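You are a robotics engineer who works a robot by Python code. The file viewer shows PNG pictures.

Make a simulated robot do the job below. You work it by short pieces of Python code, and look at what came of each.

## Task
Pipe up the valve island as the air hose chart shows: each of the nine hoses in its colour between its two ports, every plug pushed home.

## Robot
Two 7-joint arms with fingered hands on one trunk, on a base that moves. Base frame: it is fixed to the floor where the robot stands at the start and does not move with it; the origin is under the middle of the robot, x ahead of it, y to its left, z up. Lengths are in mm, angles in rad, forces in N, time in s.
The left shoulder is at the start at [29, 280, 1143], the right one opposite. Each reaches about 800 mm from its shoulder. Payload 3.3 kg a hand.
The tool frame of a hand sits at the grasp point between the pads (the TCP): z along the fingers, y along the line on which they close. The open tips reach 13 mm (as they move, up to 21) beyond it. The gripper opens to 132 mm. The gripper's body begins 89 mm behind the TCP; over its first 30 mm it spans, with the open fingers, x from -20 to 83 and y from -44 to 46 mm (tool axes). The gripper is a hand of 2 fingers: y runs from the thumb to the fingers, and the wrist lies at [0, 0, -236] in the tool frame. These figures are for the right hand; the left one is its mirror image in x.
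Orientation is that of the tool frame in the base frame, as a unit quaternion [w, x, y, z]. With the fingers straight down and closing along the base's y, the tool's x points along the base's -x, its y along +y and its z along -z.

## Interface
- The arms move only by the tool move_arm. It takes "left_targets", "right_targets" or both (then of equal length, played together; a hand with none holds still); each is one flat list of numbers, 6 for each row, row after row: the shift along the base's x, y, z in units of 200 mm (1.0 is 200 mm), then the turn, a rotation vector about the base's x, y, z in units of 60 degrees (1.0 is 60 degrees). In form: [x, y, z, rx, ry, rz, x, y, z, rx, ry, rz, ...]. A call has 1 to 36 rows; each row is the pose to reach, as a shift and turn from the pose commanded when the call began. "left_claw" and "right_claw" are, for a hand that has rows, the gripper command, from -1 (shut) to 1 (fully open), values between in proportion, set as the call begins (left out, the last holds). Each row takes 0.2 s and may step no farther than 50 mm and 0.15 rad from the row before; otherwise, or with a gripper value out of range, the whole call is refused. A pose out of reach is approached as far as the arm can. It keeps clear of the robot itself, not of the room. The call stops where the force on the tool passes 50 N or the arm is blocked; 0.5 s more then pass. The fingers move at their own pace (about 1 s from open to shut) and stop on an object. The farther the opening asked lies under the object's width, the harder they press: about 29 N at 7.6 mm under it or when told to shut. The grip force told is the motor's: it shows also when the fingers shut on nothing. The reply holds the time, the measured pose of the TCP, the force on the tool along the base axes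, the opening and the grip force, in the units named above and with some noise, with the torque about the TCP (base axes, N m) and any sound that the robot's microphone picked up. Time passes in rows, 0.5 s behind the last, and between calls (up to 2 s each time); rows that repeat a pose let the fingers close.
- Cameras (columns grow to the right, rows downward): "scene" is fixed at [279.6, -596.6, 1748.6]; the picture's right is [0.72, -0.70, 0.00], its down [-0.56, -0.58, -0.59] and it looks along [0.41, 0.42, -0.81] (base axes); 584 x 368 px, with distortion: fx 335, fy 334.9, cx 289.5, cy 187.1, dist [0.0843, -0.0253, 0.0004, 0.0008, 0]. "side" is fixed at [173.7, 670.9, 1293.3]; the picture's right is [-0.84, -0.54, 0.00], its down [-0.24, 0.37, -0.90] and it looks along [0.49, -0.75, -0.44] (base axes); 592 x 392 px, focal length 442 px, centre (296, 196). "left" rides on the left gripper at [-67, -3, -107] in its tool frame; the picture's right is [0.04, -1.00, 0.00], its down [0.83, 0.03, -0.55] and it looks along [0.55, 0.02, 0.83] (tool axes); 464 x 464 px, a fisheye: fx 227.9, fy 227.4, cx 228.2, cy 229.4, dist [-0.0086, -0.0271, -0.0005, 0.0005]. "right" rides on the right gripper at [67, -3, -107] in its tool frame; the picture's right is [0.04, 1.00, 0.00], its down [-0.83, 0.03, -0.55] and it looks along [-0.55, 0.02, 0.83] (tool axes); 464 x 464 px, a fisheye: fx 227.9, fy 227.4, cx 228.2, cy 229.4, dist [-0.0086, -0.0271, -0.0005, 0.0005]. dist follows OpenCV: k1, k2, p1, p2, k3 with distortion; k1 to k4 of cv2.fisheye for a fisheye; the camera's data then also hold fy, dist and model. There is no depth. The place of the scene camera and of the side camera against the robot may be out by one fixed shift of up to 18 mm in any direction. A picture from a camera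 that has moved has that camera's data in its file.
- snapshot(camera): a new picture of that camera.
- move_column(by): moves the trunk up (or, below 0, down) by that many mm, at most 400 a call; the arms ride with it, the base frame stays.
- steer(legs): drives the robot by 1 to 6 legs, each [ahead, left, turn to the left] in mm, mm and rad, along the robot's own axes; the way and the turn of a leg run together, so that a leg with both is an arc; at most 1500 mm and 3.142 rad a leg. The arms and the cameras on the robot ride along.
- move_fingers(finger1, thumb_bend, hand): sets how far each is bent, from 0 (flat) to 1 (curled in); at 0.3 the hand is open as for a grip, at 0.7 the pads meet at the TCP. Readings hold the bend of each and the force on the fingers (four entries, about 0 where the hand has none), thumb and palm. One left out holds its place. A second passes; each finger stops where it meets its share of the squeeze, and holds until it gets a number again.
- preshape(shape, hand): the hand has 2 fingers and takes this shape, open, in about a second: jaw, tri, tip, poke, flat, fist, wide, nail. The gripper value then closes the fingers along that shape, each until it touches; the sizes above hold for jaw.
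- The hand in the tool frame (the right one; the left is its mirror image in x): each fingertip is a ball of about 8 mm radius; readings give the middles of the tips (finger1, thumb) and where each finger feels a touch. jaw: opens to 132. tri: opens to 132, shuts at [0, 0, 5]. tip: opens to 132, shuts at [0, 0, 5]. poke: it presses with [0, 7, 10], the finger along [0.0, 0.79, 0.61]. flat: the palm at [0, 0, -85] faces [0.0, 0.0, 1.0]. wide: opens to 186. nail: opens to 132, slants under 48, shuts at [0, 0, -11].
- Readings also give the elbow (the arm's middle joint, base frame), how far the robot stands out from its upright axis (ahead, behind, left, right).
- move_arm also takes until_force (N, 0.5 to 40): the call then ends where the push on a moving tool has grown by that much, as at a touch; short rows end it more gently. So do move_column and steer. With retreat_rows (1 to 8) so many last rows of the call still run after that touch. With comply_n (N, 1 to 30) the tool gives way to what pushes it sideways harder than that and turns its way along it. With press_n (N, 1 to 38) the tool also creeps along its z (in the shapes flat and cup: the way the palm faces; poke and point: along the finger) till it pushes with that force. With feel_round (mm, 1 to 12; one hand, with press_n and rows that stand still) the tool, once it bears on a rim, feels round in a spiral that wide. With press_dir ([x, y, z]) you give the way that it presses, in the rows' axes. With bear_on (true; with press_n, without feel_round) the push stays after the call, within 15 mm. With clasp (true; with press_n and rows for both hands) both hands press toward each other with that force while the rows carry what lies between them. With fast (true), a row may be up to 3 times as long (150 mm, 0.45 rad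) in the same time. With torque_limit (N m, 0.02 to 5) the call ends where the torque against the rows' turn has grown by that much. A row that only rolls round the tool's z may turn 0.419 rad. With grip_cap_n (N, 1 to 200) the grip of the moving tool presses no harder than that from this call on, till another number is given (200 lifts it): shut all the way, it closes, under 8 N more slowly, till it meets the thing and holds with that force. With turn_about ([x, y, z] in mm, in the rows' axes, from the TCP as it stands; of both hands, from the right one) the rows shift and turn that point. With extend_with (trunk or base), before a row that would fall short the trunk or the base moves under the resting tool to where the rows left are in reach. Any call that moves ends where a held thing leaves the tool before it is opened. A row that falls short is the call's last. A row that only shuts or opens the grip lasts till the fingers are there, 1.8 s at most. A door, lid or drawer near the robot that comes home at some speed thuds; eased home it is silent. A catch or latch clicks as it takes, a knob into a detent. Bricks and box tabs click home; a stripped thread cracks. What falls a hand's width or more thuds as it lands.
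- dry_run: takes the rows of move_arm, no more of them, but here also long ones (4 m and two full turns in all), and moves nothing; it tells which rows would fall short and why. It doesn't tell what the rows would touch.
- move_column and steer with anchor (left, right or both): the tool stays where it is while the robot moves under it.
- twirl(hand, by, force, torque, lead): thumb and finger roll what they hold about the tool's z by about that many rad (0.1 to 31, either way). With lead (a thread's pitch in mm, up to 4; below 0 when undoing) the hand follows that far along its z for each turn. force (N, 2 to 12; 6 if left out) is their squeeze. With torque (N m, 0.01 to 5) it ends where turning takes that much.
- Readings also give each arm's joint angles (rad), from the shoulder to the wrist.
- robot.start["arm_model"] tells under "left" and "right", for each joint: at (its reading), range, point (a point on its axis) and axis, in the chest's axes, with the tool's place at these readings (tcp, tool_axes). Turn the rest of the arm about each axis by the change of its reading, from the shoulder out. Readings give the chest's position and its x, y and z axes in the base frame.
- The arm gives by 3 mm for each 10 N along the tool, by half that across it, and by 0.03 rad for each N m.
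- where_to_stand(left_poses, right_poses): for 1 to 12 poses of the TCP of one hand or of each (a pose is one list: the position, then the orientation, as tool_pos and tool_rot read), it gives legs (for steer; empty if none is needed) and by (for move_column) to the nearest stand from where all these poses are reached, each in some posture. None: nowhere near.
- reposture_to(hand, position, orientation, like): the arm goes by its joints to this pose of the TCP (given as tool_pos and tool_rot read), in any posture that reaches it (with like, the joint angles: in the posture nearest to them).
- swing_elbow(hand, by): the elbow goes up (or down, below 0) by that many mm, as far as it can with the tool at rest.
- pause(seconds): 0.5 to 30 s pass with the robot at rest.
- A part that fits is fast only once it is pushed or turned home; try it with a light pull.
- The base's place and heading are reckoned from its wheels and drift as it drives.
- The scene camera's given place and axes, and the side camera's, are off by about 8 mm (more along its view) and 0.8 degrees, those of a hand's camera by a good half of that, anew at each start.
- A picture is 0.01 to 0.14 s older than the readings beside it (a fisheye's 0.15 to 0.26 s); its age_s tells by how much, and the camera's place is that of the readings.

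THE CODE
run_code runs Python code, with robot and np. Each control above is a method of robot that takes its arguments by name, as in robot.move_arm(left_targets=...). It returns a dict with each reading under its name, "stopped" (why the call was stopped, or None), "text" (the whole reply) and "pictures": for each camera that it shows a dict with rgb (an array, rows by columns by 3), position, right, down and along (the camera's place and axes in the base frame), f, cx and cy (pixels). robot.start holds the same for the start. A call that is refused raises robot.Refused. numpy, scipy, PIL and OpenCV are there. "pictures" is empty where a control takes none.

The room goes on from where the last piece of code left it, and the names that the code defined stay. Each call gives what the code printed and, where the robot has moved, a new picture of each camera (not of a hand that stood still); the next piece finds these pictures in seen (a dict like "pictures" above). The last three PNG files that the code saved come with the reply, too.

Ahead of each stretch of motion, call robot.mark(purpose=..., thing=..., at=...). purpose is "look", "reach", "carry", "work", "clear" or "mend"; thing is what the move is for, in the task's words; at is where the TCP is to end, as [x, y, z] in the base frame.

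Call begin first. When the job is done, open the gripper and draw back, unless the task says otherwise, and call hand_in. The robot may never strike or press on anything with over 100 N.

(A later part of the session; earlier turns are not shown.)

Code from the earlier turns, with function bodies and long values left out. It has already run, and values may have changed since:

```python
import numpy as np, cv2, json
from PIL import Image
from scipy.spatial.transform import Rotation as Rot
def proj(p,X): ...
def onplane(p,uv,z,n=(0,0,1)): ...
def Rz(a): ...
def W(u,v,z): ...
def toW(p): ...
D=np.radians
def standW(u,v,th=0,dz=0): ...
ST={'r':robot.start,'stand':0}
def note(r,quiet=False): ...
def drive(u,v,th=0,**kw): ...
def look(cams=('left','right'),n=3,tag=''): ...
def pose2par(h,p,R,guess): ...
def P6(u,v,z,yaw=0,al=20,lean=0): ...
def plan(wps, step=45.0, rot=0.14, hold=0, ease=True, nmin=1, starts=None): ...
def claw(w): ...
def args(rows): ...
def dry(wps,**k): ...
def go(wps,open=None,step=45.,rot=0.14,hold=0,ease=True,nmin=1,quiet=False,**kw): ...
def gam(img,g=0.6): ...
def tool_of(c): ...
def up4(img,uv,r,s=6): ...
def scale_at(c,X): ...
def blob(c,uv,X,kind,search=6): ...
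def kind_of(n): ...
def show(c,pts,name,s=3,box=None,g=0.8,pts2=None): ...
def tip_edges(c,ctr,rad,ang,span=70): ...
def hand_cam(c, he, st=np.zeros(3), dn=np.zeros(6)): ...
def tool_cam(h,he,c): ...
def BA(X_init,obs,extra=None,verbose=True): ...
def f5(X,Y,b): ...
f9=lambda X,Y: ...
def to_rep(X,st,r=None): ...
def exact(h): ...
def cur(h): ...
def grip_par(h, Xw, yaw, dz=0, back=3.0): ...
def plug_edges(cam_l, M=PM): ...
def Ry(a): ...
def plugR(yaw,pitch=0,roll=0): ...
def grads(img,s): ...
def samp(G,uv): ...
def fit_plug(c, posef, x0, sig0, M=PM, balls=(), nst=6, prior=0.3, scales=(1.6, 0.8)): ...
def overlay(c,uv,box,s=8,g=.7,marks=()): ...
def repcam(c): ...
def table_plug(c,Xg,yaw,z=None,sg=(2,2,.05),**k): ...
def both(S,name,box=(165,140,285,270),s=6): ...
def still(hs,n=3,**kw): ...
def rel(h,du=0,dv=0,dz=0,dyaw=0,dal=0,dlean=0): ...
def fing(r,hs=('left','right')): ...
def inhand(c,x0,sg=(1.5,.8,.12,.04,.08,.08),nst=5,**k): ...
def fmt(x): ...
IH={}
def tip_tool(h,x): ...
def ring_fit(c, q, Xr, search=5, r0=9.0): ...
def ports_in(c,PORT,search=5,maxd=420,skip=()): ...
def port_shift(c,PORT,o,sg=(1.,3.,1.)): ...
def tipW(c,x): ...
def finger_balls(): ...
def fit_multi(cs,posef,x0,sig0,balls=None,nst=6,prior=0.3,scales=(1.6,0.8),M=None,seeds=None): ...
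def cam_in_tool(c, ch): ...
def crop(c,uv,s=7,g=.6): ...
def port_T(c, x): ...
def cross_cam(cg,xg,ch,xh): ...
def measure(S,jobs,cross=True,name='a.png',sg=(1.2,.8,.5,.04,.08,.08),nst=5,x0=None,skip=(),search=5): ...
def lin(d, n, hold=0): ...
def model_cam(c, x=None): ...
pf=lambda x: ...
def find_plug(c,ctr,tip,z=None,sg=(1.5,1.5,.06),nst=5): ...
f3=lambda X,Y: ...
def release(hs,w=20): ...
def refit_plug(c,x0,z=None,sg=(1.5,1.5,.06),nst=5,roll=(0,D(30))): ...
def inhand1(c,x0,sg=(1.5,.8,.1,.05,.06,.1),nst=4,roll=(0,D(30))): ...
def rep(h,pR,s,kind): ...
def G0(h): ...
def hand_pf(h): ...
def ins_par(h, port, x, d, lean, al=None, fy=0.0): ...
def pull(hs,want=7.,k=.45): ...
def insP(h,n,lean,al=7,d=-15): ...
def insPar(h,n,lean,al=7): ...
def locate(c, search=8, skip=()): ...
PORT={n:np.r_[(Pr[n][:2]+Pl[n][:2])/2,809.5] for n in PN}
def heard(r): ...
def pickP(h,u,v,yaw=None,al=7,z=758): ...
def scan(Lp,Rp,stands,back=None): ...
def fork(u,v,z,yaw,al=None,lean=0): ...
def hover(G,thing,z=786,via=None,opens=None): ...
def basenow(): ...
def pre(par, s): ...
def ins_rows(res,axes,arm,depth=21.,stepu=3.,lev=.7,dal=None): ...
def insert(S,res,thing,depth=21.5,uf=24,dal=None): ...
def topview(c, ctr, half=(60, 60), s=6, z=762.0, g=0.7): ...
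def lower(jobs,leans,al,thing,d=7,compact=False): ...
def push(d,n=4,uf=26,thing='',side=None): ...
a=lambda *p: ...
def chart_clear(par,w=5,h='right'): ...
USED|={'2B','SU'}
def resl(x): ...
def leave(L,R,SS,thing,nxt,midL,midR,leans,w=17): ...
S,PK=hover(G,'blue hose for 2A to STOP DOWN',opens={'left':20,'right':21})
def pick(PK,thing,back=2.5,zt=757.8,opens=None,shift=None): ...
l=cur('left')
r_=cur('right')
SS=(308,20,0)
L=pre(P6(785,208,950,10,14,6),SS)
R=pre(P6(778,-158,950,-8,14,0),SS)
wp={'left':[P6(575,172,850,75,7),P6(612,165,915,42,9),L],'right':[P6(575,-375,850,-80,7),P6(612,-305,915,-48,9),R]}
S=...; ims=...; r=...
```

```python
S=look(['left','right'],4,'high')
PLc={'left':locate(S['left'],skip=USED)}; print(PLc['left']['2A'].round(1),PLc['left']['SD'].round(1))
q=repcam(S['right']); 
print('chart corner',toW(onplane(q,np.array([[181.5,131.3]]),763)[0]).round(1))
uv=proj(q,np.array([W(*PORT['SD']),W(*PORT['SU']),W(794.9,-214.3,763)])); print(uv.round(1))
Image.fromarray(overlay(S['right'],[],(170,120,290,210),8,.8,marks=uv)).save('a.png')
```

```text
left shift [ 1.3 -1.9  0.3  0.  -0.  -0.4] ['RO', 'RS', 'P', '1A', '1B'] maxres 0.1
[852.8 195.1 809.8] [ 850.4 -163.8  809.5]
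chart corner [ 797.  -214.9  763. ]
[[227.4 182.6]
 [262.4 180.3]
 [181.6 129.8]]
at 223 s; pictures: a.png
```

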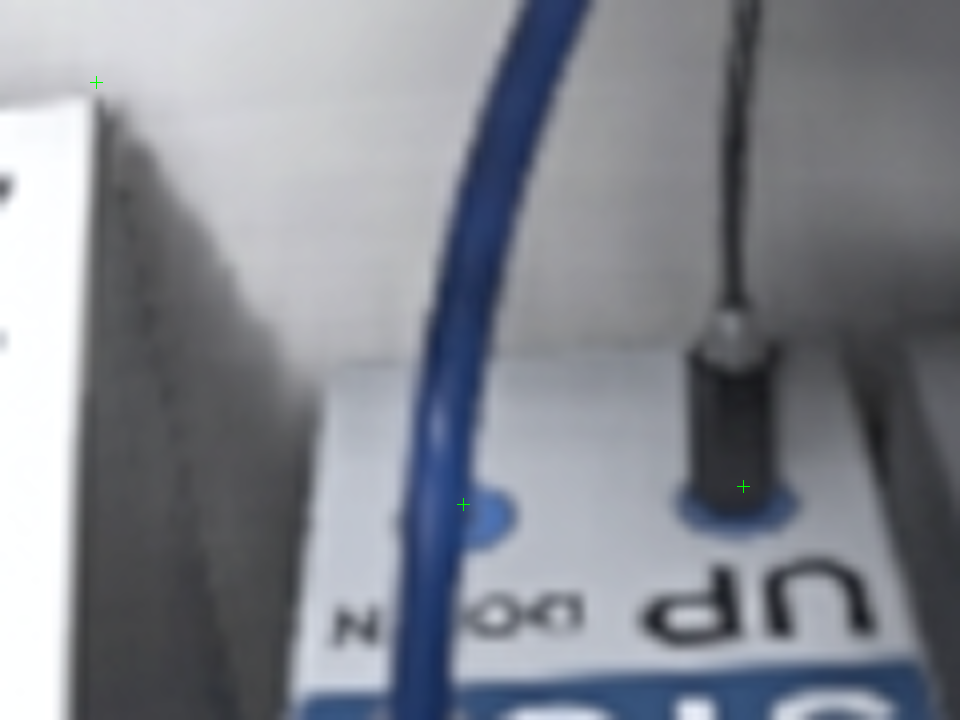

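```python
PORT['SD']=np.array([853.6,-162.2,808.9]); PORT['SU']=np.array([853.6,-119.9,808.9])
def lower(jobs,leans,al,thing,ports=None,d=7):
    wp={}; ports=dict(ports or {})
    for h,n in jobs.items():
        if h not in ports: ports[h]=locate(look([h],4,'high')[h],skip=USED)[n]
        a=ins_par(h,ports[h],IH[h],d,leans[h],al[h]); s=np.sin(D(leans[h])); c=cur(h); print(h,n,ports[h].round(1),fmt(a))
        m=a+[-8,70*s,70,0,D(5),0]; m[3]=.3*c[3]+.7*a[3]
        wp[h]=[m,a+[-3,25*s,25,0,D(2),0],a]
    r=dry(wp,step=35)
    if 'short' in r['text']: return None,None
    robot.mark(purpose='carry',thing=thing,at=W(*wp[list(jobs)[0]][-1][:3]).round().tolist())
    r=go(wp,step=35,hold=3); fing(r,list(jobs))
    S=look(list(jobs),4,'pre')
    return S,measure(S,jobs,cross=False,sg=(1.5,.6,.1,.04,.06,.08),skip=USED)
S,res=lower({'left':'2A','right':'SD'},{'left':12,'right':1},{'left':6,'right':5.5},'blue hose for 2A to STOP DOWN',ports={'left':PLc['left']['2A'],'right':PORT['SD']})
```

```text
left 2A [852.8 195.1 809.8] [815.1 192.6 802.5  -0.5   6.1  12. ]
right SD [ 853.6 -162.2  808.9] [ 809.8 -162.3  799.4    0.7    5.5    1.1]
6 rows: every row is in reach
left fingertips at the last pose, as now bent (base frame): [[827.0, 120.0, 814.0], [829.0, 142.0, 811.0]]
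right fingertips at the last pose, as now bent (base frame): [[794.0, -216.0, 808.0], [792.0, -239.0, 810.0]]
t 225.3 stopped: None base [302.4, -5.9, -0.077] chest z 1146.9
  left W [816.  193.5 801.5] F [ 0.6  0.  -0.1] T [-0.02, -0.02, -0.01] open 4.1 gf 24.9 q [ 1.8   0.3  -2.2   1.29 -0.81  0.33  1.1 ]
  right W [ 809.6 -162.6  797.9] F [-0.4  0.6  0.1] T [0.02, -0.01, -0.04] open 4.1 gf 25.5 q [ 1.79  0.13 -2.21  1.2  -1.02  0.28  1.11]
  >> ["left joints allow a turn about the tool's z of: [4.363, -2.269]", "right joints allow a turn about the tool's z of: [2.094, -4.363]"]
  left ff [22.3, 0.0, 0.0, 0.1, 21.1, 0.0] tips [[0.9, 10.1, -10.0], [-0.1, -12.0, -11.4]] touch [[0.2, 5.8, -5.1], [-0.2, -7.1, -4.9]] meanF [ 0.1 -0.1 -0.4]
  right ff [23.6, 0.0, 0.1, 0.0, 23.5, 0.1] tips [[-0.3, 10.5, -9.7], [0.4, -11.2, -11.2]] touch [[0.2, 5.7, -6.4], [-0.6, -6.5, -5.8]] meanF [ 0.3 -0.2 -0.1]
left shift [ 1.8 -1.1  1.   0.1 -0.  -0.3] ['RS', 'P', '1B', '2A'] maxres 0.2
right shift [-0.1 -1.6 -0.1  0.   0.  -0. ] ['SD'] maxres 0
left 2A inhand [ 2.3  1.1  5.1  0.7 -0.5  0.4] -54 [(-54, [5.1, 0.7, -0.6]), (-54, [5.1, 0.7, -0.3]), (-54, [5.1, 0.6, -0.3]), (-54, [5.1, 0.7, -0.4])]
   port-tip [ 8.3 -0.8 -1.3] axis [1.4 5.5]
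right SD inhand [ 8.1  0.1  5.6  0.2 -1.3 -3.4] -40 [(-40, [5.6, 0.3, -1.3]), (-40, [5.6, 0.3, -1.2]), (-40, [5.6, 0.3, -1.4]), (-40, [5.6, 0.2, -1.0])]
   port-tip [ 7.4 -1.   2.9] axis [1.1 4.2]
at 225 s; pictures: scene, right, left, side, a.png
```

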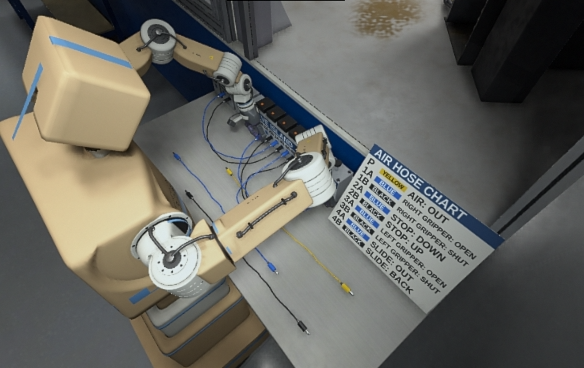

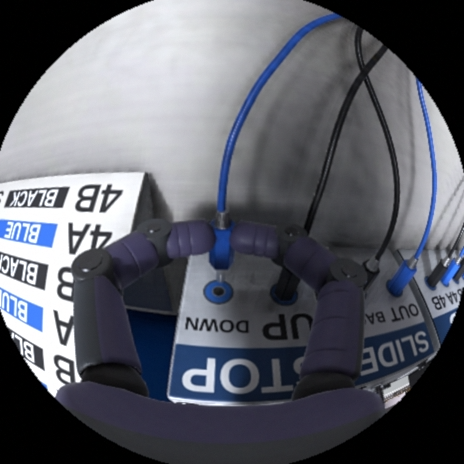

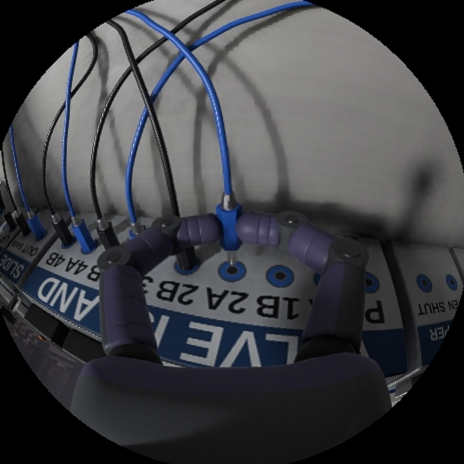

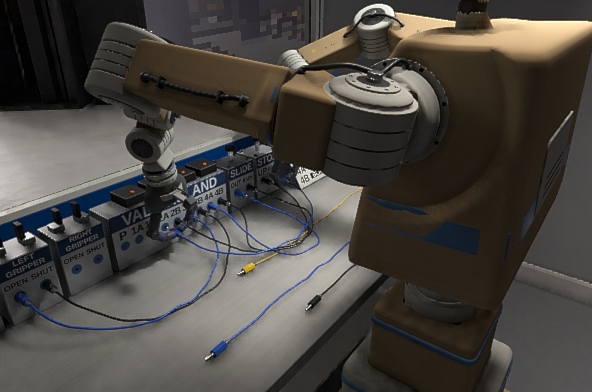

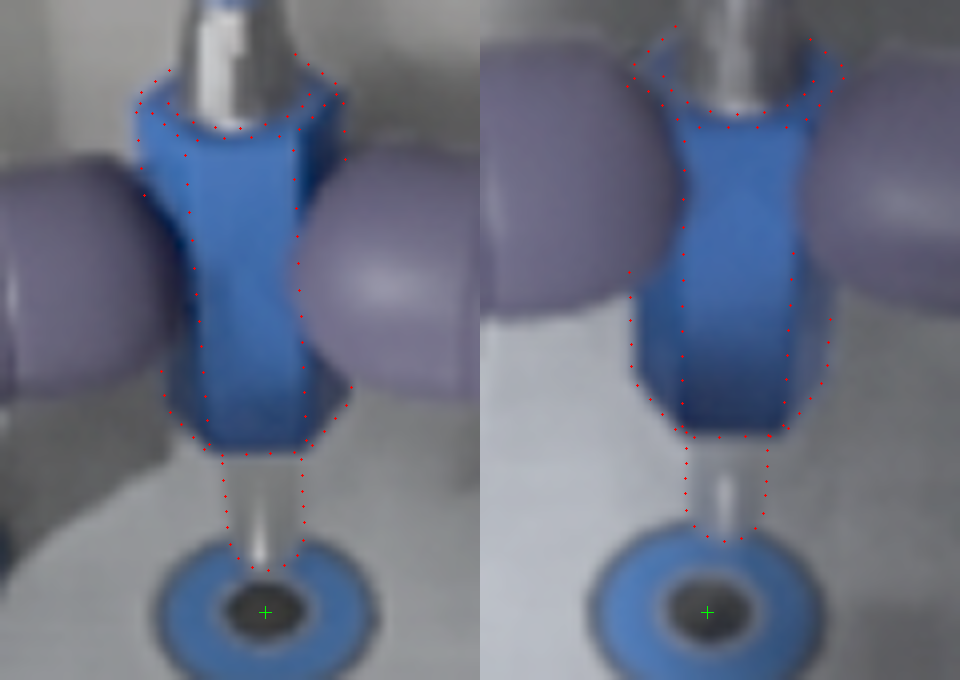

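```python
def ins_rows(res,axes,arm,depth=21.,stepu=3.,lev=.7,dal=None,twist=None,bias=None):
    out={h:max(0,min(e[0]-2.5,e[0]*.5)) for h,e in res.items()}
    n=int(np.ceil(max(res[h][0]+depth-u1 for h,u1 in out.items())/stepu)); a={}
    for h,u1 in out.items():
        de=D((dal or {}).get(h,0.)); tw=D((twist or {}).get(h,0.)); bs=np.r_[0,(bias or {}).get(h,(0,0))]
        e=res[h]; up=np.r_[0,0,axes[h][2]-de]*(29+IH[h][0])*lev+bs; rv=np.array([0,0,-axes[h][1]])+W(0,de,0)
        pts=[(np.array((u1*.6,e[1]*.7,e[2]*.7)),.7,0),(np.array((u1,e[1],e[2])),1.,0)]
        for k in range(n):
            u=u1+(e[0]+depth-u1)*(k+1)/n; pts.append((np.array((u,e[1],e[2]))+up*np.clip((u-e[0]-2.5)/9,0,1),1.,np.clip((u-e[0]-5)/9,0,1)))
        a[h+'_targets']=[float(x) for p,s,t in pts for x in np.r_[(W(*p)+arm[h]-Rot.from_rotvec(rv*s).apply(arm[h]))/200,(rv*s+[0,0,tw*t])/(np.pi/3)]]
    return a
def insert(S,res,thing,depth=21.5,uf=28,**k):
    axes={h:tipW(S[h],IH[h])[1] for h in res}; h0=list(res)[0]; arm={h:tool_of(S[h])[1]@tip_tool(h,IH[h])[0] for h in res}
    robot.mark(purpose='work',thing=thing,at=(exact(h0)[0]+W(*(res[h0]+[14.5,0,0]))).round().tolist())
    r=note(robot.move_arm(**ins_rows(res,axes,arm,depth,**k),until_force=uf)); fing(r,list(res)); return r
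r=insert(S,res,'blue hose plugs into 2A and STOP DOWN',depth=22,dal={'right':-.7},twist={'right':-2.5},bias={'right':(-.4,.7),'left':(-.2,.4)})
S2=look(('left','right'),4,'in')
Image.fromarray(np.hstack([overlay(S2[h],[],(130,190,290,300),4,.6) for h in ('left','right')])).save('b.png')
```

```text
t 227.9 stopped: None base [302.2, -5.9, -0.077] chest z 1142.7
  left W [836.1 193.2 803.5] F [-22.1   2.1   2.6] T [-0.01, -0.06, 0.1] open 4.6 gf 24.8 q [ 1.77  0.2  -2.24  1.05 -0.82  0.48  1.01]
  right W [ 832.6 -163.4  805. ] F [-15.3  -0.4   3.3] T [0.2, -0.04, 0.2] open 3.6 gf 25.2 q [ 1.76  0.05 -2.22  0.96 -1.06  0.39  1.04]
  >> ["left joints allow a turn about the tool's z of: [4.189, -2.793]", "right joints allow a turn about the tool's z of: [2.443, -4.189]", 'heard: snap']
  left ff [26.6, 0.0, 0.0, 0.1, 27.9, 0.1] tips [[0.0, 10.1, -11.5], [-0.1, -12.0, -11.4]] touch [[-0.3, 5.1, -5.9], [2.2, -6.6, -5.5]] meanF None
  right ff [37.9, 0.0, 0.0, 0.1, 24.4, 0.1] tips [[-0.3, 10.5, -9.7], [0.4, -11.2, -11.2]] touch [[-2.3, 5.6, -5.7], [1.6, -6.5, -6.0]] meanF None
at 228 s; pictures: scene, right, left, side, b.png
```

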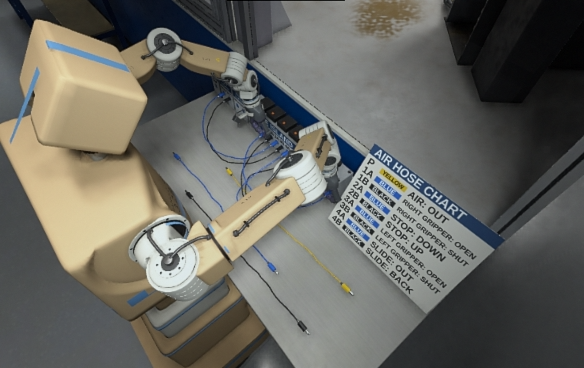

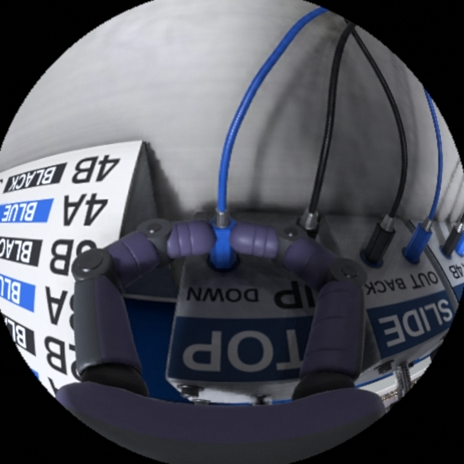

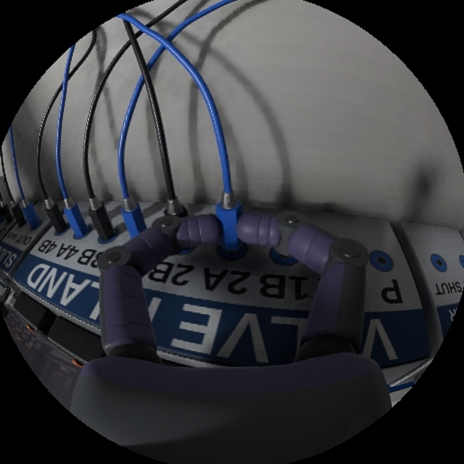

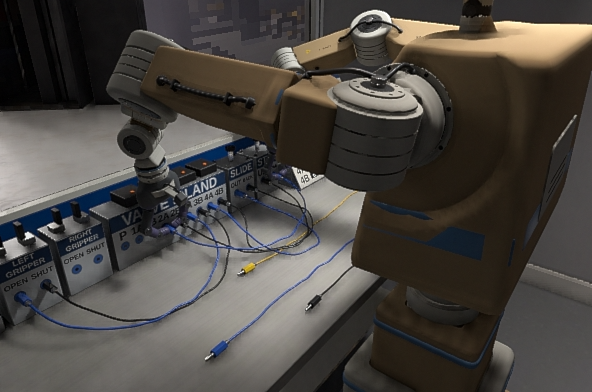

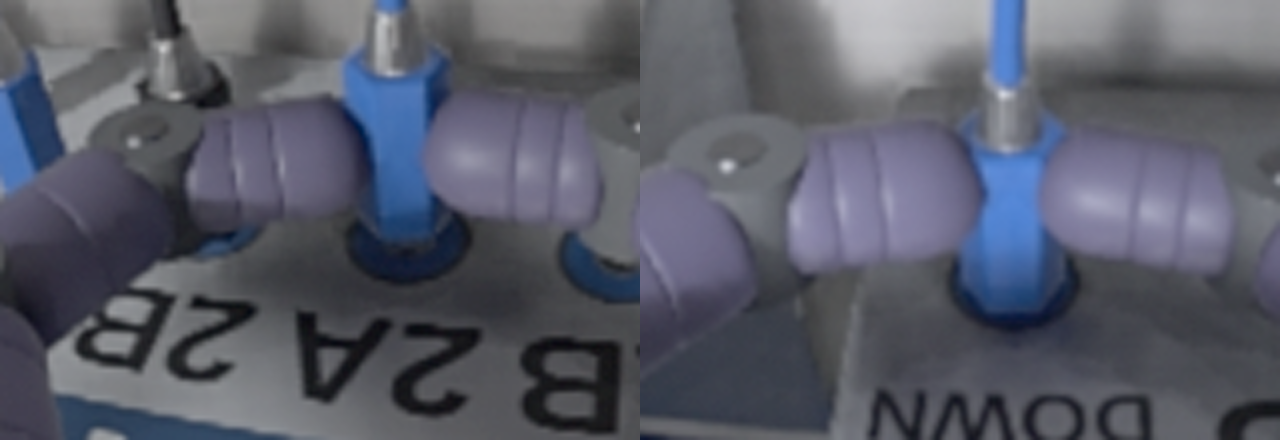

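```python
r=push({'left':1.5},n=3,uf=12,thing='press the blue plug home in 2A',side={'left':(.9,1.1)})
S2=look(('left','right'),4,'in')
Image.fromarray(np.hstack([overlay(S2[h],[],(130,190,290,300),4,.6) for h in ('left','right')])).save('b.png')
```

```text
t 228.9 stopped: None base [302.4, -5.9, -0.077] chest z 1143.0
  left W [840.2 192.6 803.9] F [-19.4   0.3  -0.4] T [-0.01, -0.05, 0.06] open 4.5 gf 25.0 q [ 1.77  0.18 -2.25  1.02 -0.82  0.5   1.  ]
  right W [ 832.7 -163.4  804.9] F [-17.2  -0.4   2.9] T [0.15, -0.06, 0.22] open 3.6 gf 24.8 q [ 1.76  0.05 -2.22  0.97 -1.06  0.38  1.04]
  >> ["left joints allow a turn about the tool's z of: [4.189, -2.967]", 'heard: snap']
  left ff [27.0, 0.0, 0.0, 0.0, 27.6, 0.0] tips [[0.0, 10.1, -11.5], [-0.1, -12.0, -11.4]] touch [[1.0, 5.6, -5.9], [1.8, -7.0, -5.7]] meanF None
at 229 s; pictures: scene, left, side, b.png
```

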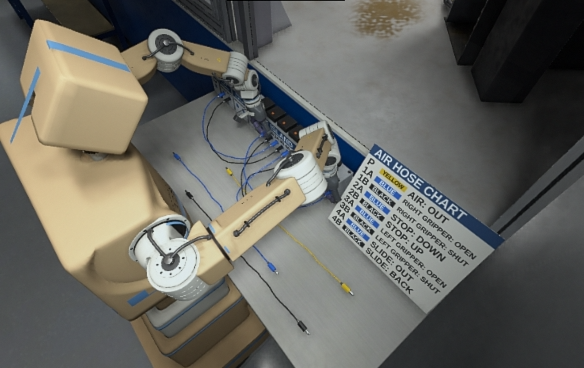

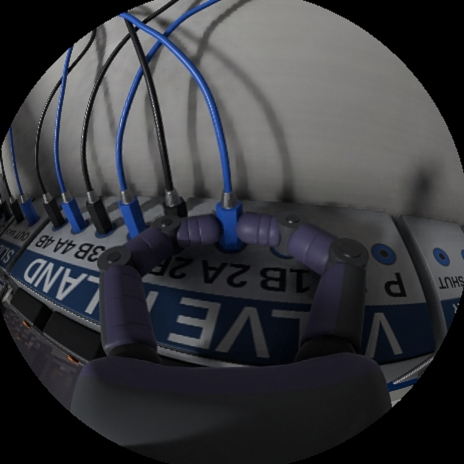

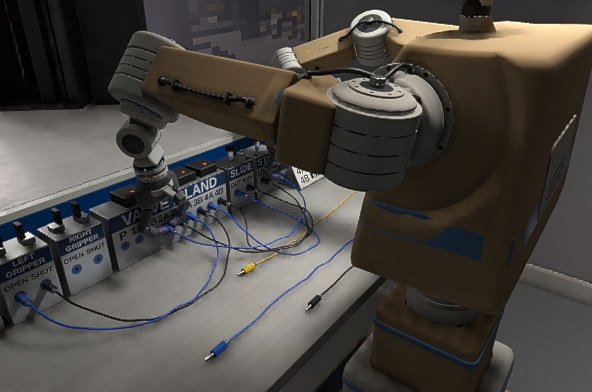

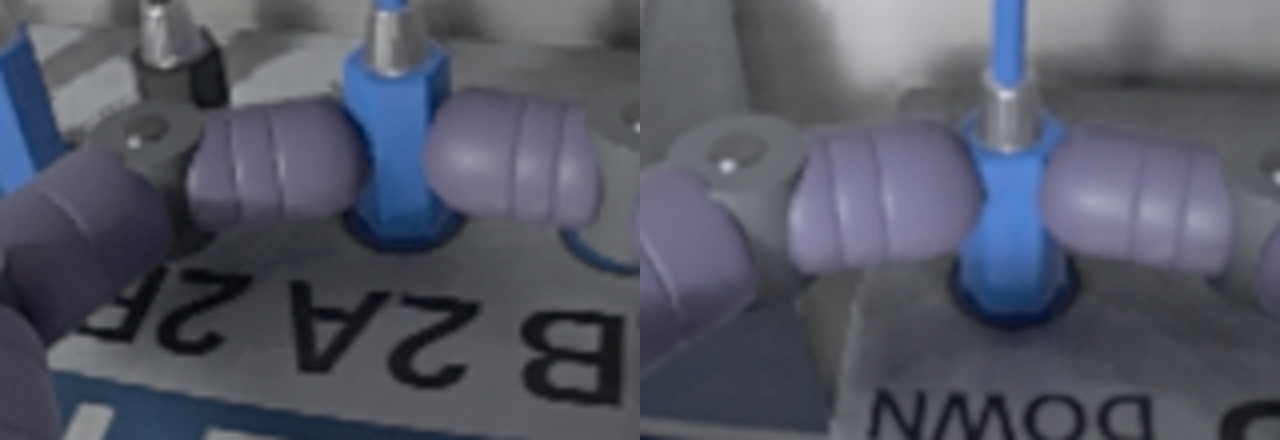

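```python
robot.mark(purpose='work',thing='light pull on the blue plugs in 2A and STOP DOWN',at=(exact('left')[0]+W(-2,0,0)).round().tolist())
ok=pull(['left','right'],k=.45); print(ok); fing(ST['r']); print(ST['r']['right_torque'])
scan((487,158),(509,-417),[(120,-20,0),(130,-30,2),(140,-40,3),(150,-60,3),(110,0,2),(160,-80,3)])
for s in [(315,195,0),(310,215,5),(300,230,15),(292,255,25),(289,265,30),(312,120,0),(312,60,0)]:
    sd=standW(s[0],s[1],D(s[2])); print(s,' L RS',rep('left',insP('left','RS',0,6),sd,'ins'),'| R 1B',rep('right',insP('right','1B',10,6),sd,'ins'),'|| L 1B',rep('left',insP('left','1B',12,6),sd,'ins'),'| R RS',rep('right',insP('right','RS',0,6),sd,'ins'))
```

```text
left pull cmd -11.9 F [ 5.6  0.4 -1.5] moved [ 0.5 -0.8 -0.3] grip 25.0 []
right pull cmd -10.9 F [5.4 1.8 2.8] moved [-0.6 -0.7  0.9] grip 25.3 []
True
  left ff [26.3, 0.0, 0.0, 0.0, 27.0, 0.1] tips [[0.0, 10.1, -11.5], [-0.1, -12.0, -11.4]] touch [[1.6, 5.0, -6.0], [3.2, -7.4, -4.2]] meanF None
  right ff [35.8, 0.0, 0.1, 0.0, 23.2, 0.0] tips [[-0.3, 10.5, -9.7], [0.4, -11.2, -11.2]] touch [[-1.8, 5.4, -5.0], [1.0, -6.5, -6.4]] meanF None
[0.12, 0.02, 0.05]
(120, -20, 0) L  6.2 el1.61 j2  0.25 j5 -1.39 j7  2.92 | R  0.0 el1.67 j2  0.73 j5 -1.04 j7  2.47
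(130, -30, 2) L  5.1 el1.64 j2  0.24 j5 -1.39 j7  2.92 | R  0.0 el1.78 j2  0.79 j5 -1.05 j7  2.54
(140, -40, 3) L  6.1 el1.68 j2  0.27 j5 -1.39 j7  2.92 | R  0.0 el1.86 j2  0.81 j5 -1.05 j7  2.61
(150, -60, 3) L  7.1 el1.76 j2  0.34 j5 -1.39 j7  2.92 | R  0.0 el1.93 j2  0.77 j5 -1.05 j7  2.70
(110, 0, 2) L  0.0 el1.49 j2  0.11 j5 -1.35 j7  2.92 | R  0.0 el1.64 j2  0.81 j5 -1.03 j7  2.40
(160, -80, 3) L  7.3 el1.84 j2  0.42 j5 -1.39 j7  2.92 | R  0.0 el1.98 j2  0.73 j5 -1.06 j7  2.80
(315, 195, 0)  L RS  0.0 el0.80 j2 -0.02 j5 -1.17 j7  0.89 | R 1B 62.9 el0.56 j2 -0.32 j5 -1.11 j7  0.10 || L 1B  0.0 el0.54 j2 -0.25 j5 -0.99 j7  1.01 | R RS 100.7 el0.68 j2 -0.32 j5 -1.07 j7  0.67
(310, 215, 5)  L RS  3.6 el0.49 j2 -0.32 j5 -0.96 j7  1.00 | R 1B 44.2 el0.69 j2 -0.32 j5 -1.15 j7  1.17 || L 1B 19.9 el0.70 j2 -0.32 j5 -0.59 j7  1.37 | R RS 73.9 el0.56 j2 -0.32 j5 -1.07 j7  0.32
(300, 230, 15)  L RS 48.5 el0.69 j2 -0.32 j5 -0.79 j7  1.03 | R 1B  7.4 el0.53 j2 -0.32 j5 -1.17 j7  1.22 || L 1B 68.7 el0.72 j2 -0.32 j5 -0.78 j7  0.98 | R RS 36.2 el0.69 j2 -0.32 j5 -0.76 j7  1.59
(292, 255, 25)  L RS 95.0 el0.63 j2 -0.32 j5 -1.05 j7  0.08 | R 1B  0.0 el1.09 j2  0.13 j5 -1.22 j7  1.39 || L 1B 119.8 el0.83 j2 -0.32 j5 -0.81 j7  0.62 | R RS  0.0 el0.56 j2 -0.21 j5 -1.07 j7  1.38
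(289, 265, 30)  L RS 117.4 el0.75 j2 -0.32 j5 -0.96 j7  0.28 | R 1B  0.0 el1.31 j2  0.34 j5 -1.25 j7  1.46 || L 1B 144.9 el0.91 j2 -0.32 j5 -0.74 j7  0.53 | R RS  0.0 el0.91 j2  0.08 j5 -1.17 j7  1.41
(312, 120, 0)  L RS  0.0 el1.01 j2  0.17 j5 -1.01 j7  0.93 | R 1B 100.7 el0.66 j2 -0.32 j5 -1.13 j7  0.39 || L 1B  0.0 el0.90 j2  0.04 j5 -0.94 j7  1.03 | R RS 141.2 el0.78 j2 -0.32 j5 -0.90 j7  0.72
(312, 60, 0)  L RS  0.0 el1.05 j2  0.31 j5 -0.97 j7  0.83 | R 1B 130.7 el0.74 j2 -0.32 j5 -1.06 j7  0.55 || L 1B  0.0 el1.03 j2  0.20 j5 -0.90 j7  0.98 | R RS 176.0 el0.84 j2 -0.32 j5 -0.77 j7  0.72
at 230 s; pictures: scene, side
```

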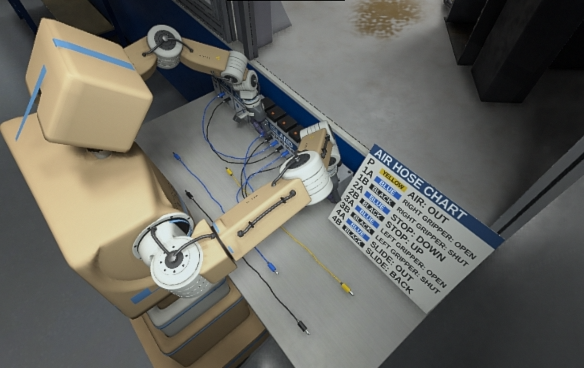

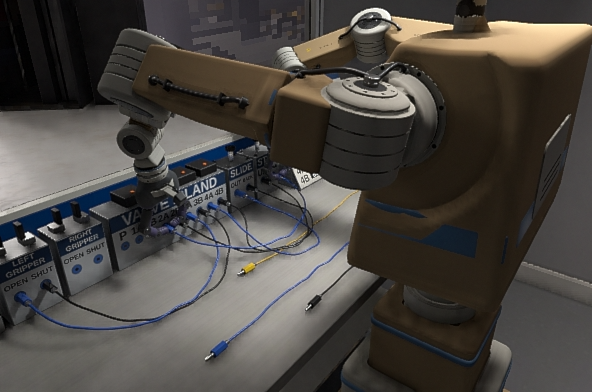

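```python
USED|={'2A','SD'}
def bclear(u,v,th):
    t=D(th); R=Rz(t)[:2,:2]; out={}
    def sd(p,hx,hy,r): q=np.abs(R.T@(p-[u,v]))-[hx-r,hy-r]; return np.linalg.norm(np.maximum(q,0))+min(max(q),0)-r
    leg=min(sd(np.array([487+a,531+b]),260,260,50) for a in (-22,0,22) for b in (-22,0,22))
    shelf=630-(u+210*(abs(np.cos(t))+abs(np.sin(t)))+50); waist=430-(u+100*np.cos(t)+85*abs(np.sin(t)))
    return np.array([leg,shelf,waist])
def arc(a,b,n=30):
    t=D(b[2]-a[2]); d=Rz(-D(a[2]))[:2,:2]@(np.array(b[:2],float)-a[:2])
    M=lambda t:np.array([[np.sinc(t/np.pi),-(1-np.cos(t))/t if abs(t)>1e-6 else 0],[(1-np.cos(t))/t if abs(t)>1e-6 else 0,np.sinc(t/np.pi)]])
    w=np.linalg.solve(M(t),d)
    return [np.r_[np.array(a[:2])+Rz(D(a[2]))[:2,:2]@(M(t*s)@w*s),a[2]+np.degrees(t)*s] for s in np.linspace(0,1,n)]
def swept(a,b): return np.min([bclear(*p) for p in arc(a,b)],0).round(0)
for n in ('1B','1A','P'):
    print(n)
    for s in [(280,215,22),(275,225,25),(270,235,28),(280,240,28),(270,250,32),(282,255,30),(275,270,35),(280,280,35)]:
        print('  ',s,bclear(*s).round(0),rep('right',insP('right',n,10,6,-21),standW(s[0],s[1],D(s[2])),'ins'))
for n,ln in (('RS',0),('RO',4),('AIR',-3)):
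    print(n)
    for s in [(300,120,0),(305,150,0),(300,100,5),(310,190,0),(305,150,5),(312,200,3)]:
        print('  ',s,bclear(*s).round(0),rep('left',insP('left',n,ln,6,-21),standW(s[0],s[1],D(s[2])),'ins'))
scan((487,158),(509,-417),[(110,-10,3),(115,-20,5),(120,-40,6),(105,-10,5)])
```

```text
1B
   (280, 215, 22) [22. 27. 25.]  5.1 el0.45 j2 -0.23 j5 -1.23 j7  1.16
   (275, 225, 25) [32. 26. 28.]  0.0 el0.70 j2 -0.08 j5 -1.17 j7  1.27
   (270, 235, 28) [41. 26. 32.]  0.0 el0.88 j2  0.10 j5 -1.24 j7  1.28
   (280, 240, 28) [30. 16. 22.]  0.0 el1.01 j2  0.14 j5 -1.23 j7  1.35
   (270, 250, 32) [43. 21. 30.]  0.0 el1.16 j2  0.31 j5 -1.23 j7  1.39
   (282, 255, 30) [25. 11. 19.]  0.0 el1.18 j2  0.29 j5 -1.25 j7  1.39
   (275, 270, 35) [33. 13. 24.]  0.0 el1.39 j2  0.49 j5 -1.24 j7  1.47
   (280, 280, 35) [23.  8. 19.]  0.0 el1.45 j2  0.53 j5 -1.23 j7  1.49
1A
   (280, 215, 22) [22. 27. 25.] 16.1 el0.44 j2 -0.28 j5 -1.19 j7  1.22
   (275, 225, 25) [32. 26. 28.]  6.8 el0.44 j2 -0.21 j5 -1.22 j7  1.19
   (270, 235, 28) [41. 26. 32.]  0.0 el0.66 j2 -0.08 j5 -1.17 j7  1.29
   (280, 240, 28) [30. 16. 22.]  0.0 el0.77 j2 -0.01 j5 -1.24 j7  1.29
   (270, 250, 32) [43. 21. 30.]  0.0 el0.97 j2  0.19 j5 -1.26 j7  1.34
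   (282, 255, 30) [25. 11. 19.]  0.0 el1.02 j2  0.15 j5 -1.24 j7  1.38
   (275, 270, 35) [33. 13. 24.]  0.0 el1.25 j2  0.38 j5 -1.26 j7  1.45
   (280, 280, 35) [23.  8. 19.]  0.0 el1.33 j2  0.42 j5 -1.24 j7  1.49
P
   (280, 215, 22) [22. 27. 25.] 27.8 el0.43 j2 -0.32 j5 -1.14 j7  1.28
   (275, 225, 25) [32. 26. 28.] 18.2 el0.44 j2 -0.26 j5 -1.18 j7  1.25
   (270, 235, 28) [41. 26. 32.]  8.7 el0.44 j2 -0.19 j5 -1.22 j7  1.22
   (280, 240, 28) [30. 16. 22.]  2.9 el0.45 j2 -0.20 j5 -1.25 j7  1.22
   (270, 250, 32) [43. 21. 30.]  0.0 el0.75 j2  0.02 j5 -1.24 j7  1.30
   (282, 255, 30) [25. 11. 19.]  0.0 el0.79 j2 -0.00 j5 -1.24 j7  1.33
   (275, 270, 35) [33. 13. 24.]  0.0 el1.10 j2  0.26 j5 -1.25 j7  1.43
   (280, 280, 35) [23.  8. 19.]  0.0 el1.19 j2  0.30 j5 -1.23 j7  1.48
RS
   (300, 120, 0) [129.  70.  30.]  0.0 el0.82 j2  0.09 j5 -0.99 j7  0.88
   (305, 150, 0) [99. 65. 25.]  0.0 el0.83 j2  0.04 j5 -1.00 j7  0.93
   (300, 100, 5) [132.  52.  23.]  0.9 el0.41 j2 -0.12 j5 -0.99 j7  0.73
   (310, 190, 0) [59. 60. 20.]  0.0 el0.66 j2 -0.07 j5 -1.16 j7  0.82
   (305, 150, 5) [82. 47. 18.]  1.3 el0.42 j2 -0.22 j5 -0.99 j7  0.83
   (312, 200, 3) [38. 47. 14.]  0.0 el0.56 j2 -0.23 j5 -0.98 j7  0.97
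RO
   (300, 120, 0) [129.  70.  30.]  0.0 el0.89 j2  0.24 j5 -0.91 j7  0.82
   (305, 150, 0) [99. 65. 25.]  0.0 el0.93 j2  0.21 j5 -0.94 j7  0.87
   (300, 100, 5) [132.  52.  23.]  0.0 el0.56 j2  0.04 j5 -0.86 j7  0.75
   (310, 190, 0) [59. 60. 20.]  0.0 el0.92 j2  0.14 j5 -0.99 j7  0.91
   (305, 150, 5) [82. 47. 18.]  0.0 el0.60 j2 -0.03 j5 -0.93 j7  0.79
   (312, 200, 3) [38. 47. 14.]  0.0 el0.66 j2 -0.02 j5 -1.09 j7  0.77
AIR
   (300, 120, 0) [129.  70.  30.]  0.0 el0.56 j2  0.35 j5 -0.98 j7  0.43
   (305, 150, 0) [99. 65. 25.]  0.0 el0.79 j2  0.38 j5 -0.95 j7  0.58
   (300, 100, 5) [132.  52.  23.] 13.7 el0.35 j2  0.22 j5 -0.95 j7  0.37
   (310, 190, 0) [59. 60. 20.]  0.0 el0.92 j2  0.36 j5 -0.96 j7  0.69
   (305, 150, 5) [82. 47. 18.]  4.2 el0.38 j2  0.14 j5 -1.00 j7  0.44
   (312, 200, 3) [38. 47. 14.]  0.0 el0.77 j2  0.23 j5 -1.00 j7  0.64
(110, -10, 3) L  0.0 el1.51 j2  0.10 j5 -1.28 j7  2.92 | R  0.0 el1.68 j2  0.82 j5 -1.04 j7  2.44
(115, -20, 5) L  0.0 el1.51 j2  0.09 j5 -1.25 j7  2.90 | R  0.0 el1.76 j2  0.87 j5 -1.05 j7  2.50
(120, -40, 6) L  0.0 el1.54 j2  0.14 j5 -1.27 j7  2.87 | R  0.0 el1.83 j2  0.86 j5 -1.05 j7  2.58
(105, -10, 5) L  0.0 el1.42 j2  0.04 j5 -1.27 j7  2.86 | R  0.0 el1.70 j2  0.87 j5 -1.04 j7  2.44
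at 230 s; pictures: none, as the robot has not moved
```

```python
SS=(115,-20,5); L=fork(487,156,840,88); R=fork(509,-413,840,-88)
Lp=pre(L,SS); Rp=pre(R,SS); print(fmt(Lp),fmt(Rp))
def mk():
    l=cur('left'); c=cur('right')
    return {'left':[l+[-4,2.5,12,0,0,0],l+[-12,6,30,0,0,0],l+[-40,10,62,D(5),D(2),0],P6(740,190,870,45,7,4),Lp],
            'right':[c+[-12,0,2,0,0,0],c+[-28,0,12,0,0,0],c+[-55,0,50,D(-4),D(2),0],P6(720,-250,865,-45,7,0),Rp]}
r=dry(mk())
if 'short' not in r['text']:
    robot.mark(purpose='clear',thing='blue hose plugs in 2A and STOP DOWN',at=W(*Lp[:3]).round().tolist())
    r=note(robot.move_arm(left_targets=[0.]*6,right_targets=[0.]*6,left_claw=claw(17),right_claw=claw(12.5)),True)
    print(r['stopped'],[(r[h+'_grip_width'],toW(r[h+'_contact_force']).round(1),r.get(h+'_touch')) for h in ('left','right')]); fing(r)
```

```text
[688.1 163.6 840.   83.2   7.    0. ] [ 661.9 -407.9  840.   -92.8    7.     0. ]
15 rows: every row is in reach
left fingertips at the last pose, as now bent (base frame): [[705.0, 107.0, 852.0], [683.0, 111.0, 852.0]]
right fingertips at the last pose, as now bent (base frame): [[635.0, -460.0, 849.0], [613.0, -457.0, 850.0]]
None [(16.7, array([-0.2, -0.1,  0.4]), None), (12.9, array([-0.4, -3.3,  1.6]), [[1.4, 42.9, -11.4], None])]
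  left ff [0.1, 0.0, 0.1, 0.0, 0.0, 0.0] tips [[-0.4, 17.2, -9.5], [0.8, -18.2, -11.4]] touch None meanF [ 0.7 -0.2 -0.4]
  right ff [4.1, 0.1, 0.1, 0.0, 0.0, 0.1] tips [[-0.6, 15.2, -10.3], [0.9, -15.5, -11.4]] touch [[1.4, 42.9, -11.4], None] meanF [ 0.4 -1.9  1. ]
at 232 s; pictures: scene, right, left, side
```

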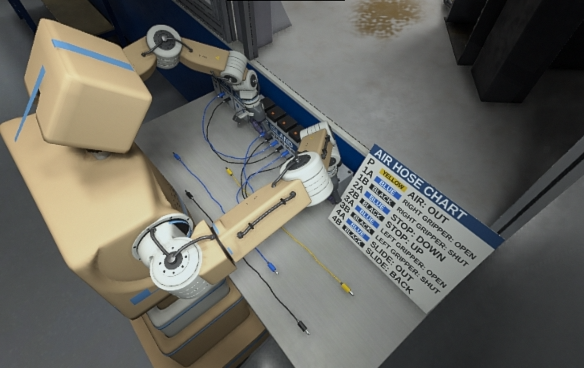

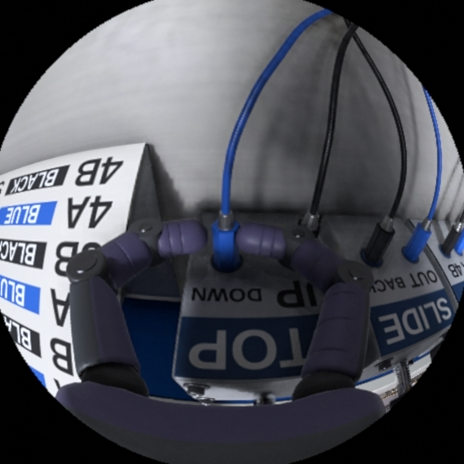

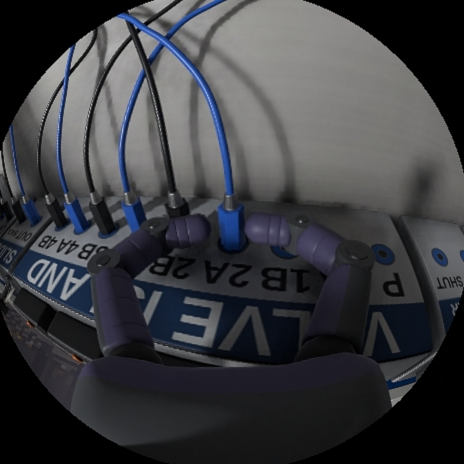

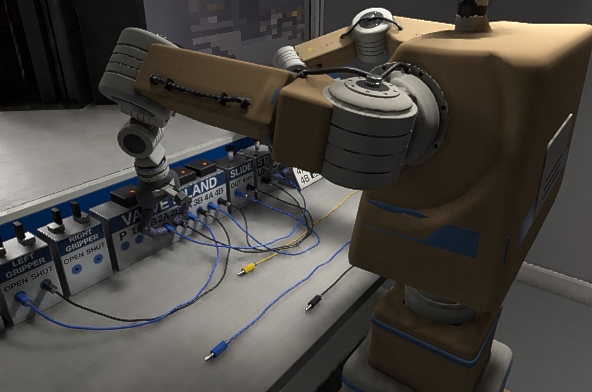

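```python
wp=mk(); c=cur('right'); wp['right'][0]=c+[-5,0,7,0,0,0]; wp['right'][1]=c+[-20,0,22,0,0,0]
r=go(wp)
if r['stopped'] is None:
    robot.mark(purpose='reach',thing='black hose for 1B to RIGHT GRIPPER SHUT',at=W(*L[:3]).round().tolist())
    r=drive(SS[0],SS[1],D(SS[2]))
print(basenow(),fmt(cur('left')),fmt(cur('right')))
```

```text
t 236.4 stopped: None base [302.4, -5.9, -0.077] chest z 1144.4
  left W [686.7 162.8 837.1] F [ 1.  -0.3 -0.6] T [-0.01, -0.01, -0.01] open 16.7 gf 0.1 q [ 1.87  0.13 -1.96  1.7  -1.31  0.19  2.99]
  right W [ 660.3 -407.4  836.1] F [-1.  -0.4 -0.3] T [-0.01, -0.01, 0.0] open 13.8 gf 0.1 q [ 2.06  0.96 -2.23  1.92 -1.32  0.07  2.51]
  >> ["left joints allow a turn about the tool's z of: [6.109, 0.0]", "right joints allow a turn about the tool's z of: [0.524, -5.411]"]
t 238.3 stopped: None base [120.8, -30.3, 0.01] chest z 1142.5
  left W [487.5 156.3 839.1] F [ 0.5  0.1 -1. ] T [0.02, -0.02, 0.0] open 16.7 gf 0.1 q [ 1.87  0.13 -1.96  1.7  -1.31  0.19  2.99]
  right W [ 509.  -415.   835.4] F [ 0.3  1.1 -0.7] T [0.0, -0.01, 0.01] open 13.8 gf 0.1 q [ 2.06  0.96 -2.23  1.91 -1.32  0.07  2.5 ]
[122.84 -20.55   0.09] [487.6 157.3 838.3  88.    7.    0.1] [ 509.5 -415.6  835.7  -88.2    7.     0.5]
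at 238 s; pictures: scene, right, left, side
```

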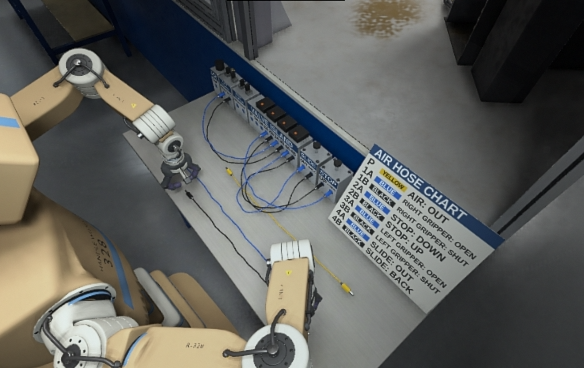

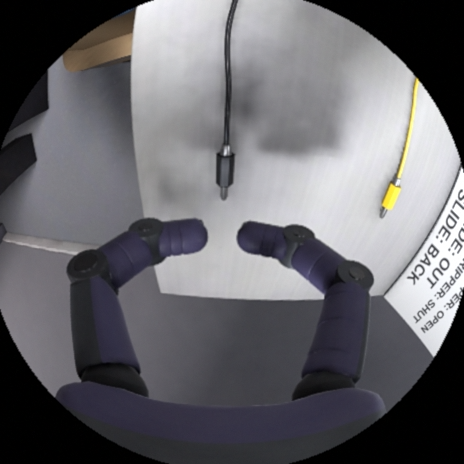

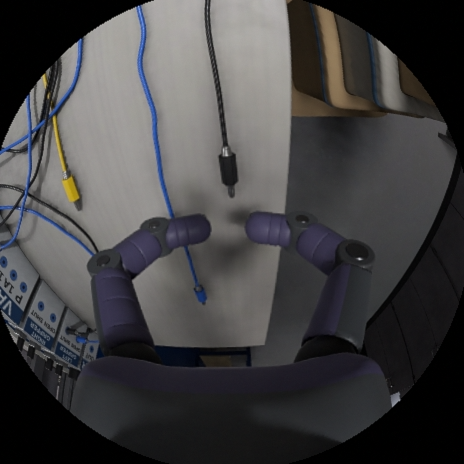

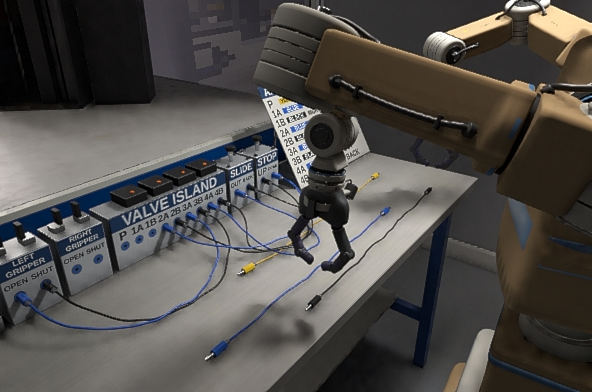

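```python
S=look(('left','right'),4,'hi'); PK={}
PK['left'],im=find_plug(S['left'],np.array([[228.5,169]]),np.array([[231.5,197]]))
PK['right'],im=find_plug(S['right'],np.array([[225.,170]]),np.array([[224.,199]]))
G={'left':(PK['left'][0],PK['left'][1],min(88.5,np.degrees(PK['left'][2]))),'right':(PK['right'][0],PK['right'][1],np.degrees(PK['right'][2]))}; print(G)
S,PK=hover(G,'black hose for 1B to RIGHT GRIPPER SHUT',opens={'left':21,'right':21})
```

```text
left plug [487.2 160.7] yaw,roll [92.5 14.7] -101 [-101, -101] from [486.7 161.6] 91.0
right plug [ 509.7 -415.2] yaw,roll [-88.8  -0. ] -103 [-103, -97] from [ 510.  -416.8] -87.7
{'left': (np.float64(487.24885065099284), np.float64(160.7243514951835), 88.5), 'right': (np.float64(509.69538238165495), np.float64(-415.1885553491619), np.float64(-88.79442155663635))}
3 rows: every row is in reach
left fingertips at the last pose, as now bent (base frame): [[516.0, 116.0, 795.0], [481.0, 120.0, 796.0]]
right fingertips at the last pose, as now bent (base frame): [[489.0, -453.0, 796.0], [460.0, -451.0, 797.0]]
t 240.3 stopped: None base [121.3, -30.2, 0.01] chest z 1145.4
  left W [488.1 158.8 785.7] F [ 0.6  0.5 -0.7] T [0.0, 0.0, 0.01] open 20.0 gf 0.0 q [ 1.76  0.11 -2.04  1.64 -1.24  0.09  2.97]
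  right W [ 510.7 -413.8  786.3] F [-0.7  0.  -0.2] T [0.02, 0.0, -0.02] open 20.4 gf 0.1 q [ 1.9   0.95 -2.25  1.86 -1.2  -0.04  2.5 ]
  >> ["left joints allow a turn about the tool's z of: [6.109, 0.0]", "right joints allow a turn about the tool's z of: [0.524, -5.585]"]
left plug [489.  158.6] yaw,roll [92.4  4.6] -83 [-83, -81] from [487.2 160.7] 88.5
right plug [ 510.2 -415.9] yaw,roll [-88.1   1.7] -93 [-93, -91] from [ 509.7 -415.2] -88.8
at 240 s; pictures: scene, right, left, side, a.png
```

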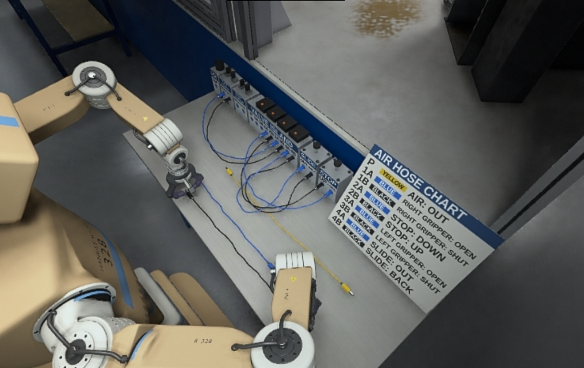

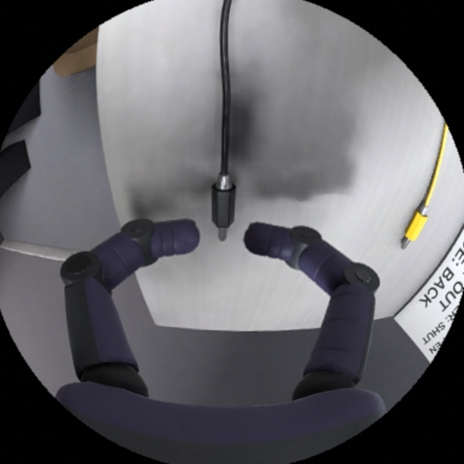

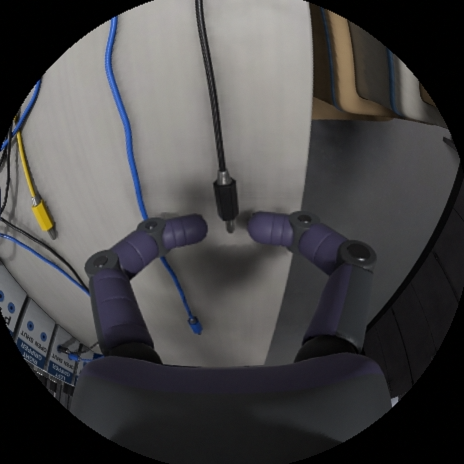

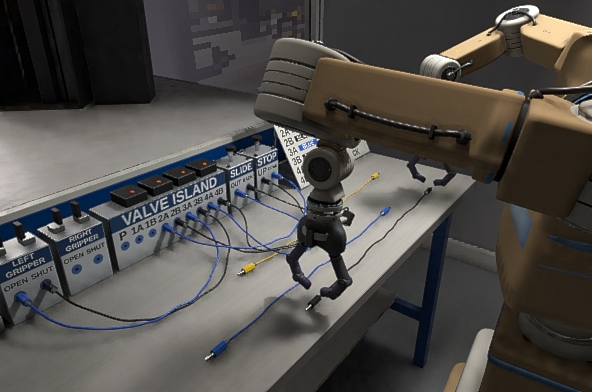

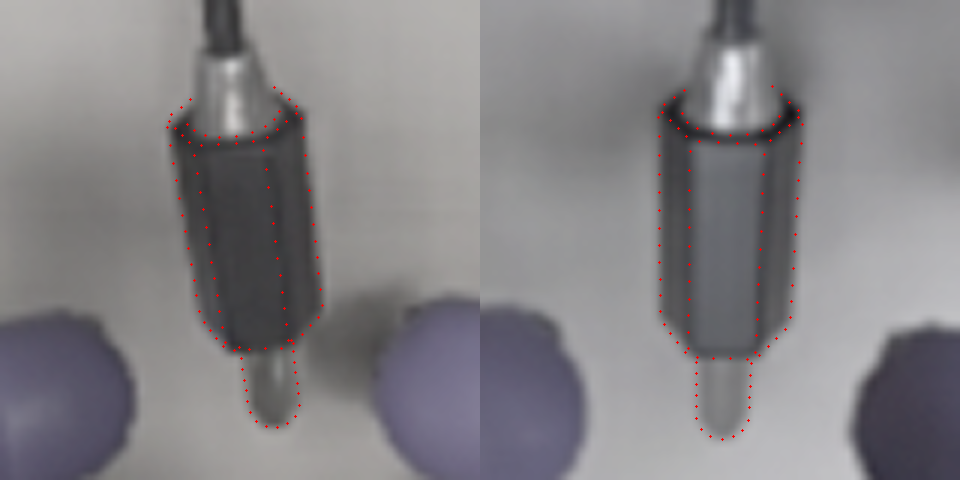

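```python
PK['left'][2]=D(89.5)
S=pick(PK,'black hose for 1B to RIGHT GRIPPER SHUT',back=3.3)
b=basenow(); print(swept((b[0],b[1],np.degrees(b[2])),(268,235,29)),swept((268,235,29),(303,130,0)))
```

```text
down None
  left [488.6 156.5 758.7  89.7   6.9   0.1] [ 0.5 -0.4 -0.3] [[-5.8, 13.8, -3.5], None]
  right [ 510.1 -412.3  757.6  -88.2    6.9   -0.1] [-0.7 -0.7  0.1] None
t 243.9 stopped: None base [121.3, -30.2, 0.01] chest z 1140.6
  left W [488.8 157.8 756.3] F [-1.   0.2  3. ] T [-0.02, -0.02, 0.03] open 10.7 gf 5.3 q [ 1.72  0.08 -2.08  1.59 -1.18  0.07  2.98]
  right W [ 509.2 -412.6  756. ] F [-1.1  0.6  3.5] T [0.04, 0.01, 0.05] open 11.9 gf 4.7 q [ 1.78  0.95 -2.18  1.82 -1.18 -0.09  2.46]
  >> ["left joints allow a turn about the tool's z of: [6.109, -0.175]", "right joints allow a turn about the tool's z of: [0.524, -5.411]"]
  left ff [4.9, 0.0, 0.0, 0.0, 5.1, 0.0] tips [[0.9, 12.4, -10.8], [0.2, -13.6, -12.5]] touch [[-0.9, 6.0, -9.0], [0.2, -7.9, -10.4]] meanF [-0.5  0.5  3.8]
  right ff [4.7, 0.0, 0.1, 0.1, 4.5, 0.0] tips [[-0.2, 13.2, -11.4], [-0.1, -13.7, -12.8]] touch [[0.4, 8.2, -9.2], [0.5, -8.4, -9.4]] meanF [-0.1 -0.4  3.3]
left inhand [ 5.2  0.8  7.   2.  -3.3 -3.6] [-34, -25]
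   tcp z 756.4
right inhand [ 4.4  0.   7.3 -0.2 -3.5 -3.1] [-57, -50]
   tcp z 756.5
[45. 27. 33.] [13. 25. 19.]
at 244 s; pictures: scene, right, left, side, a.png
```

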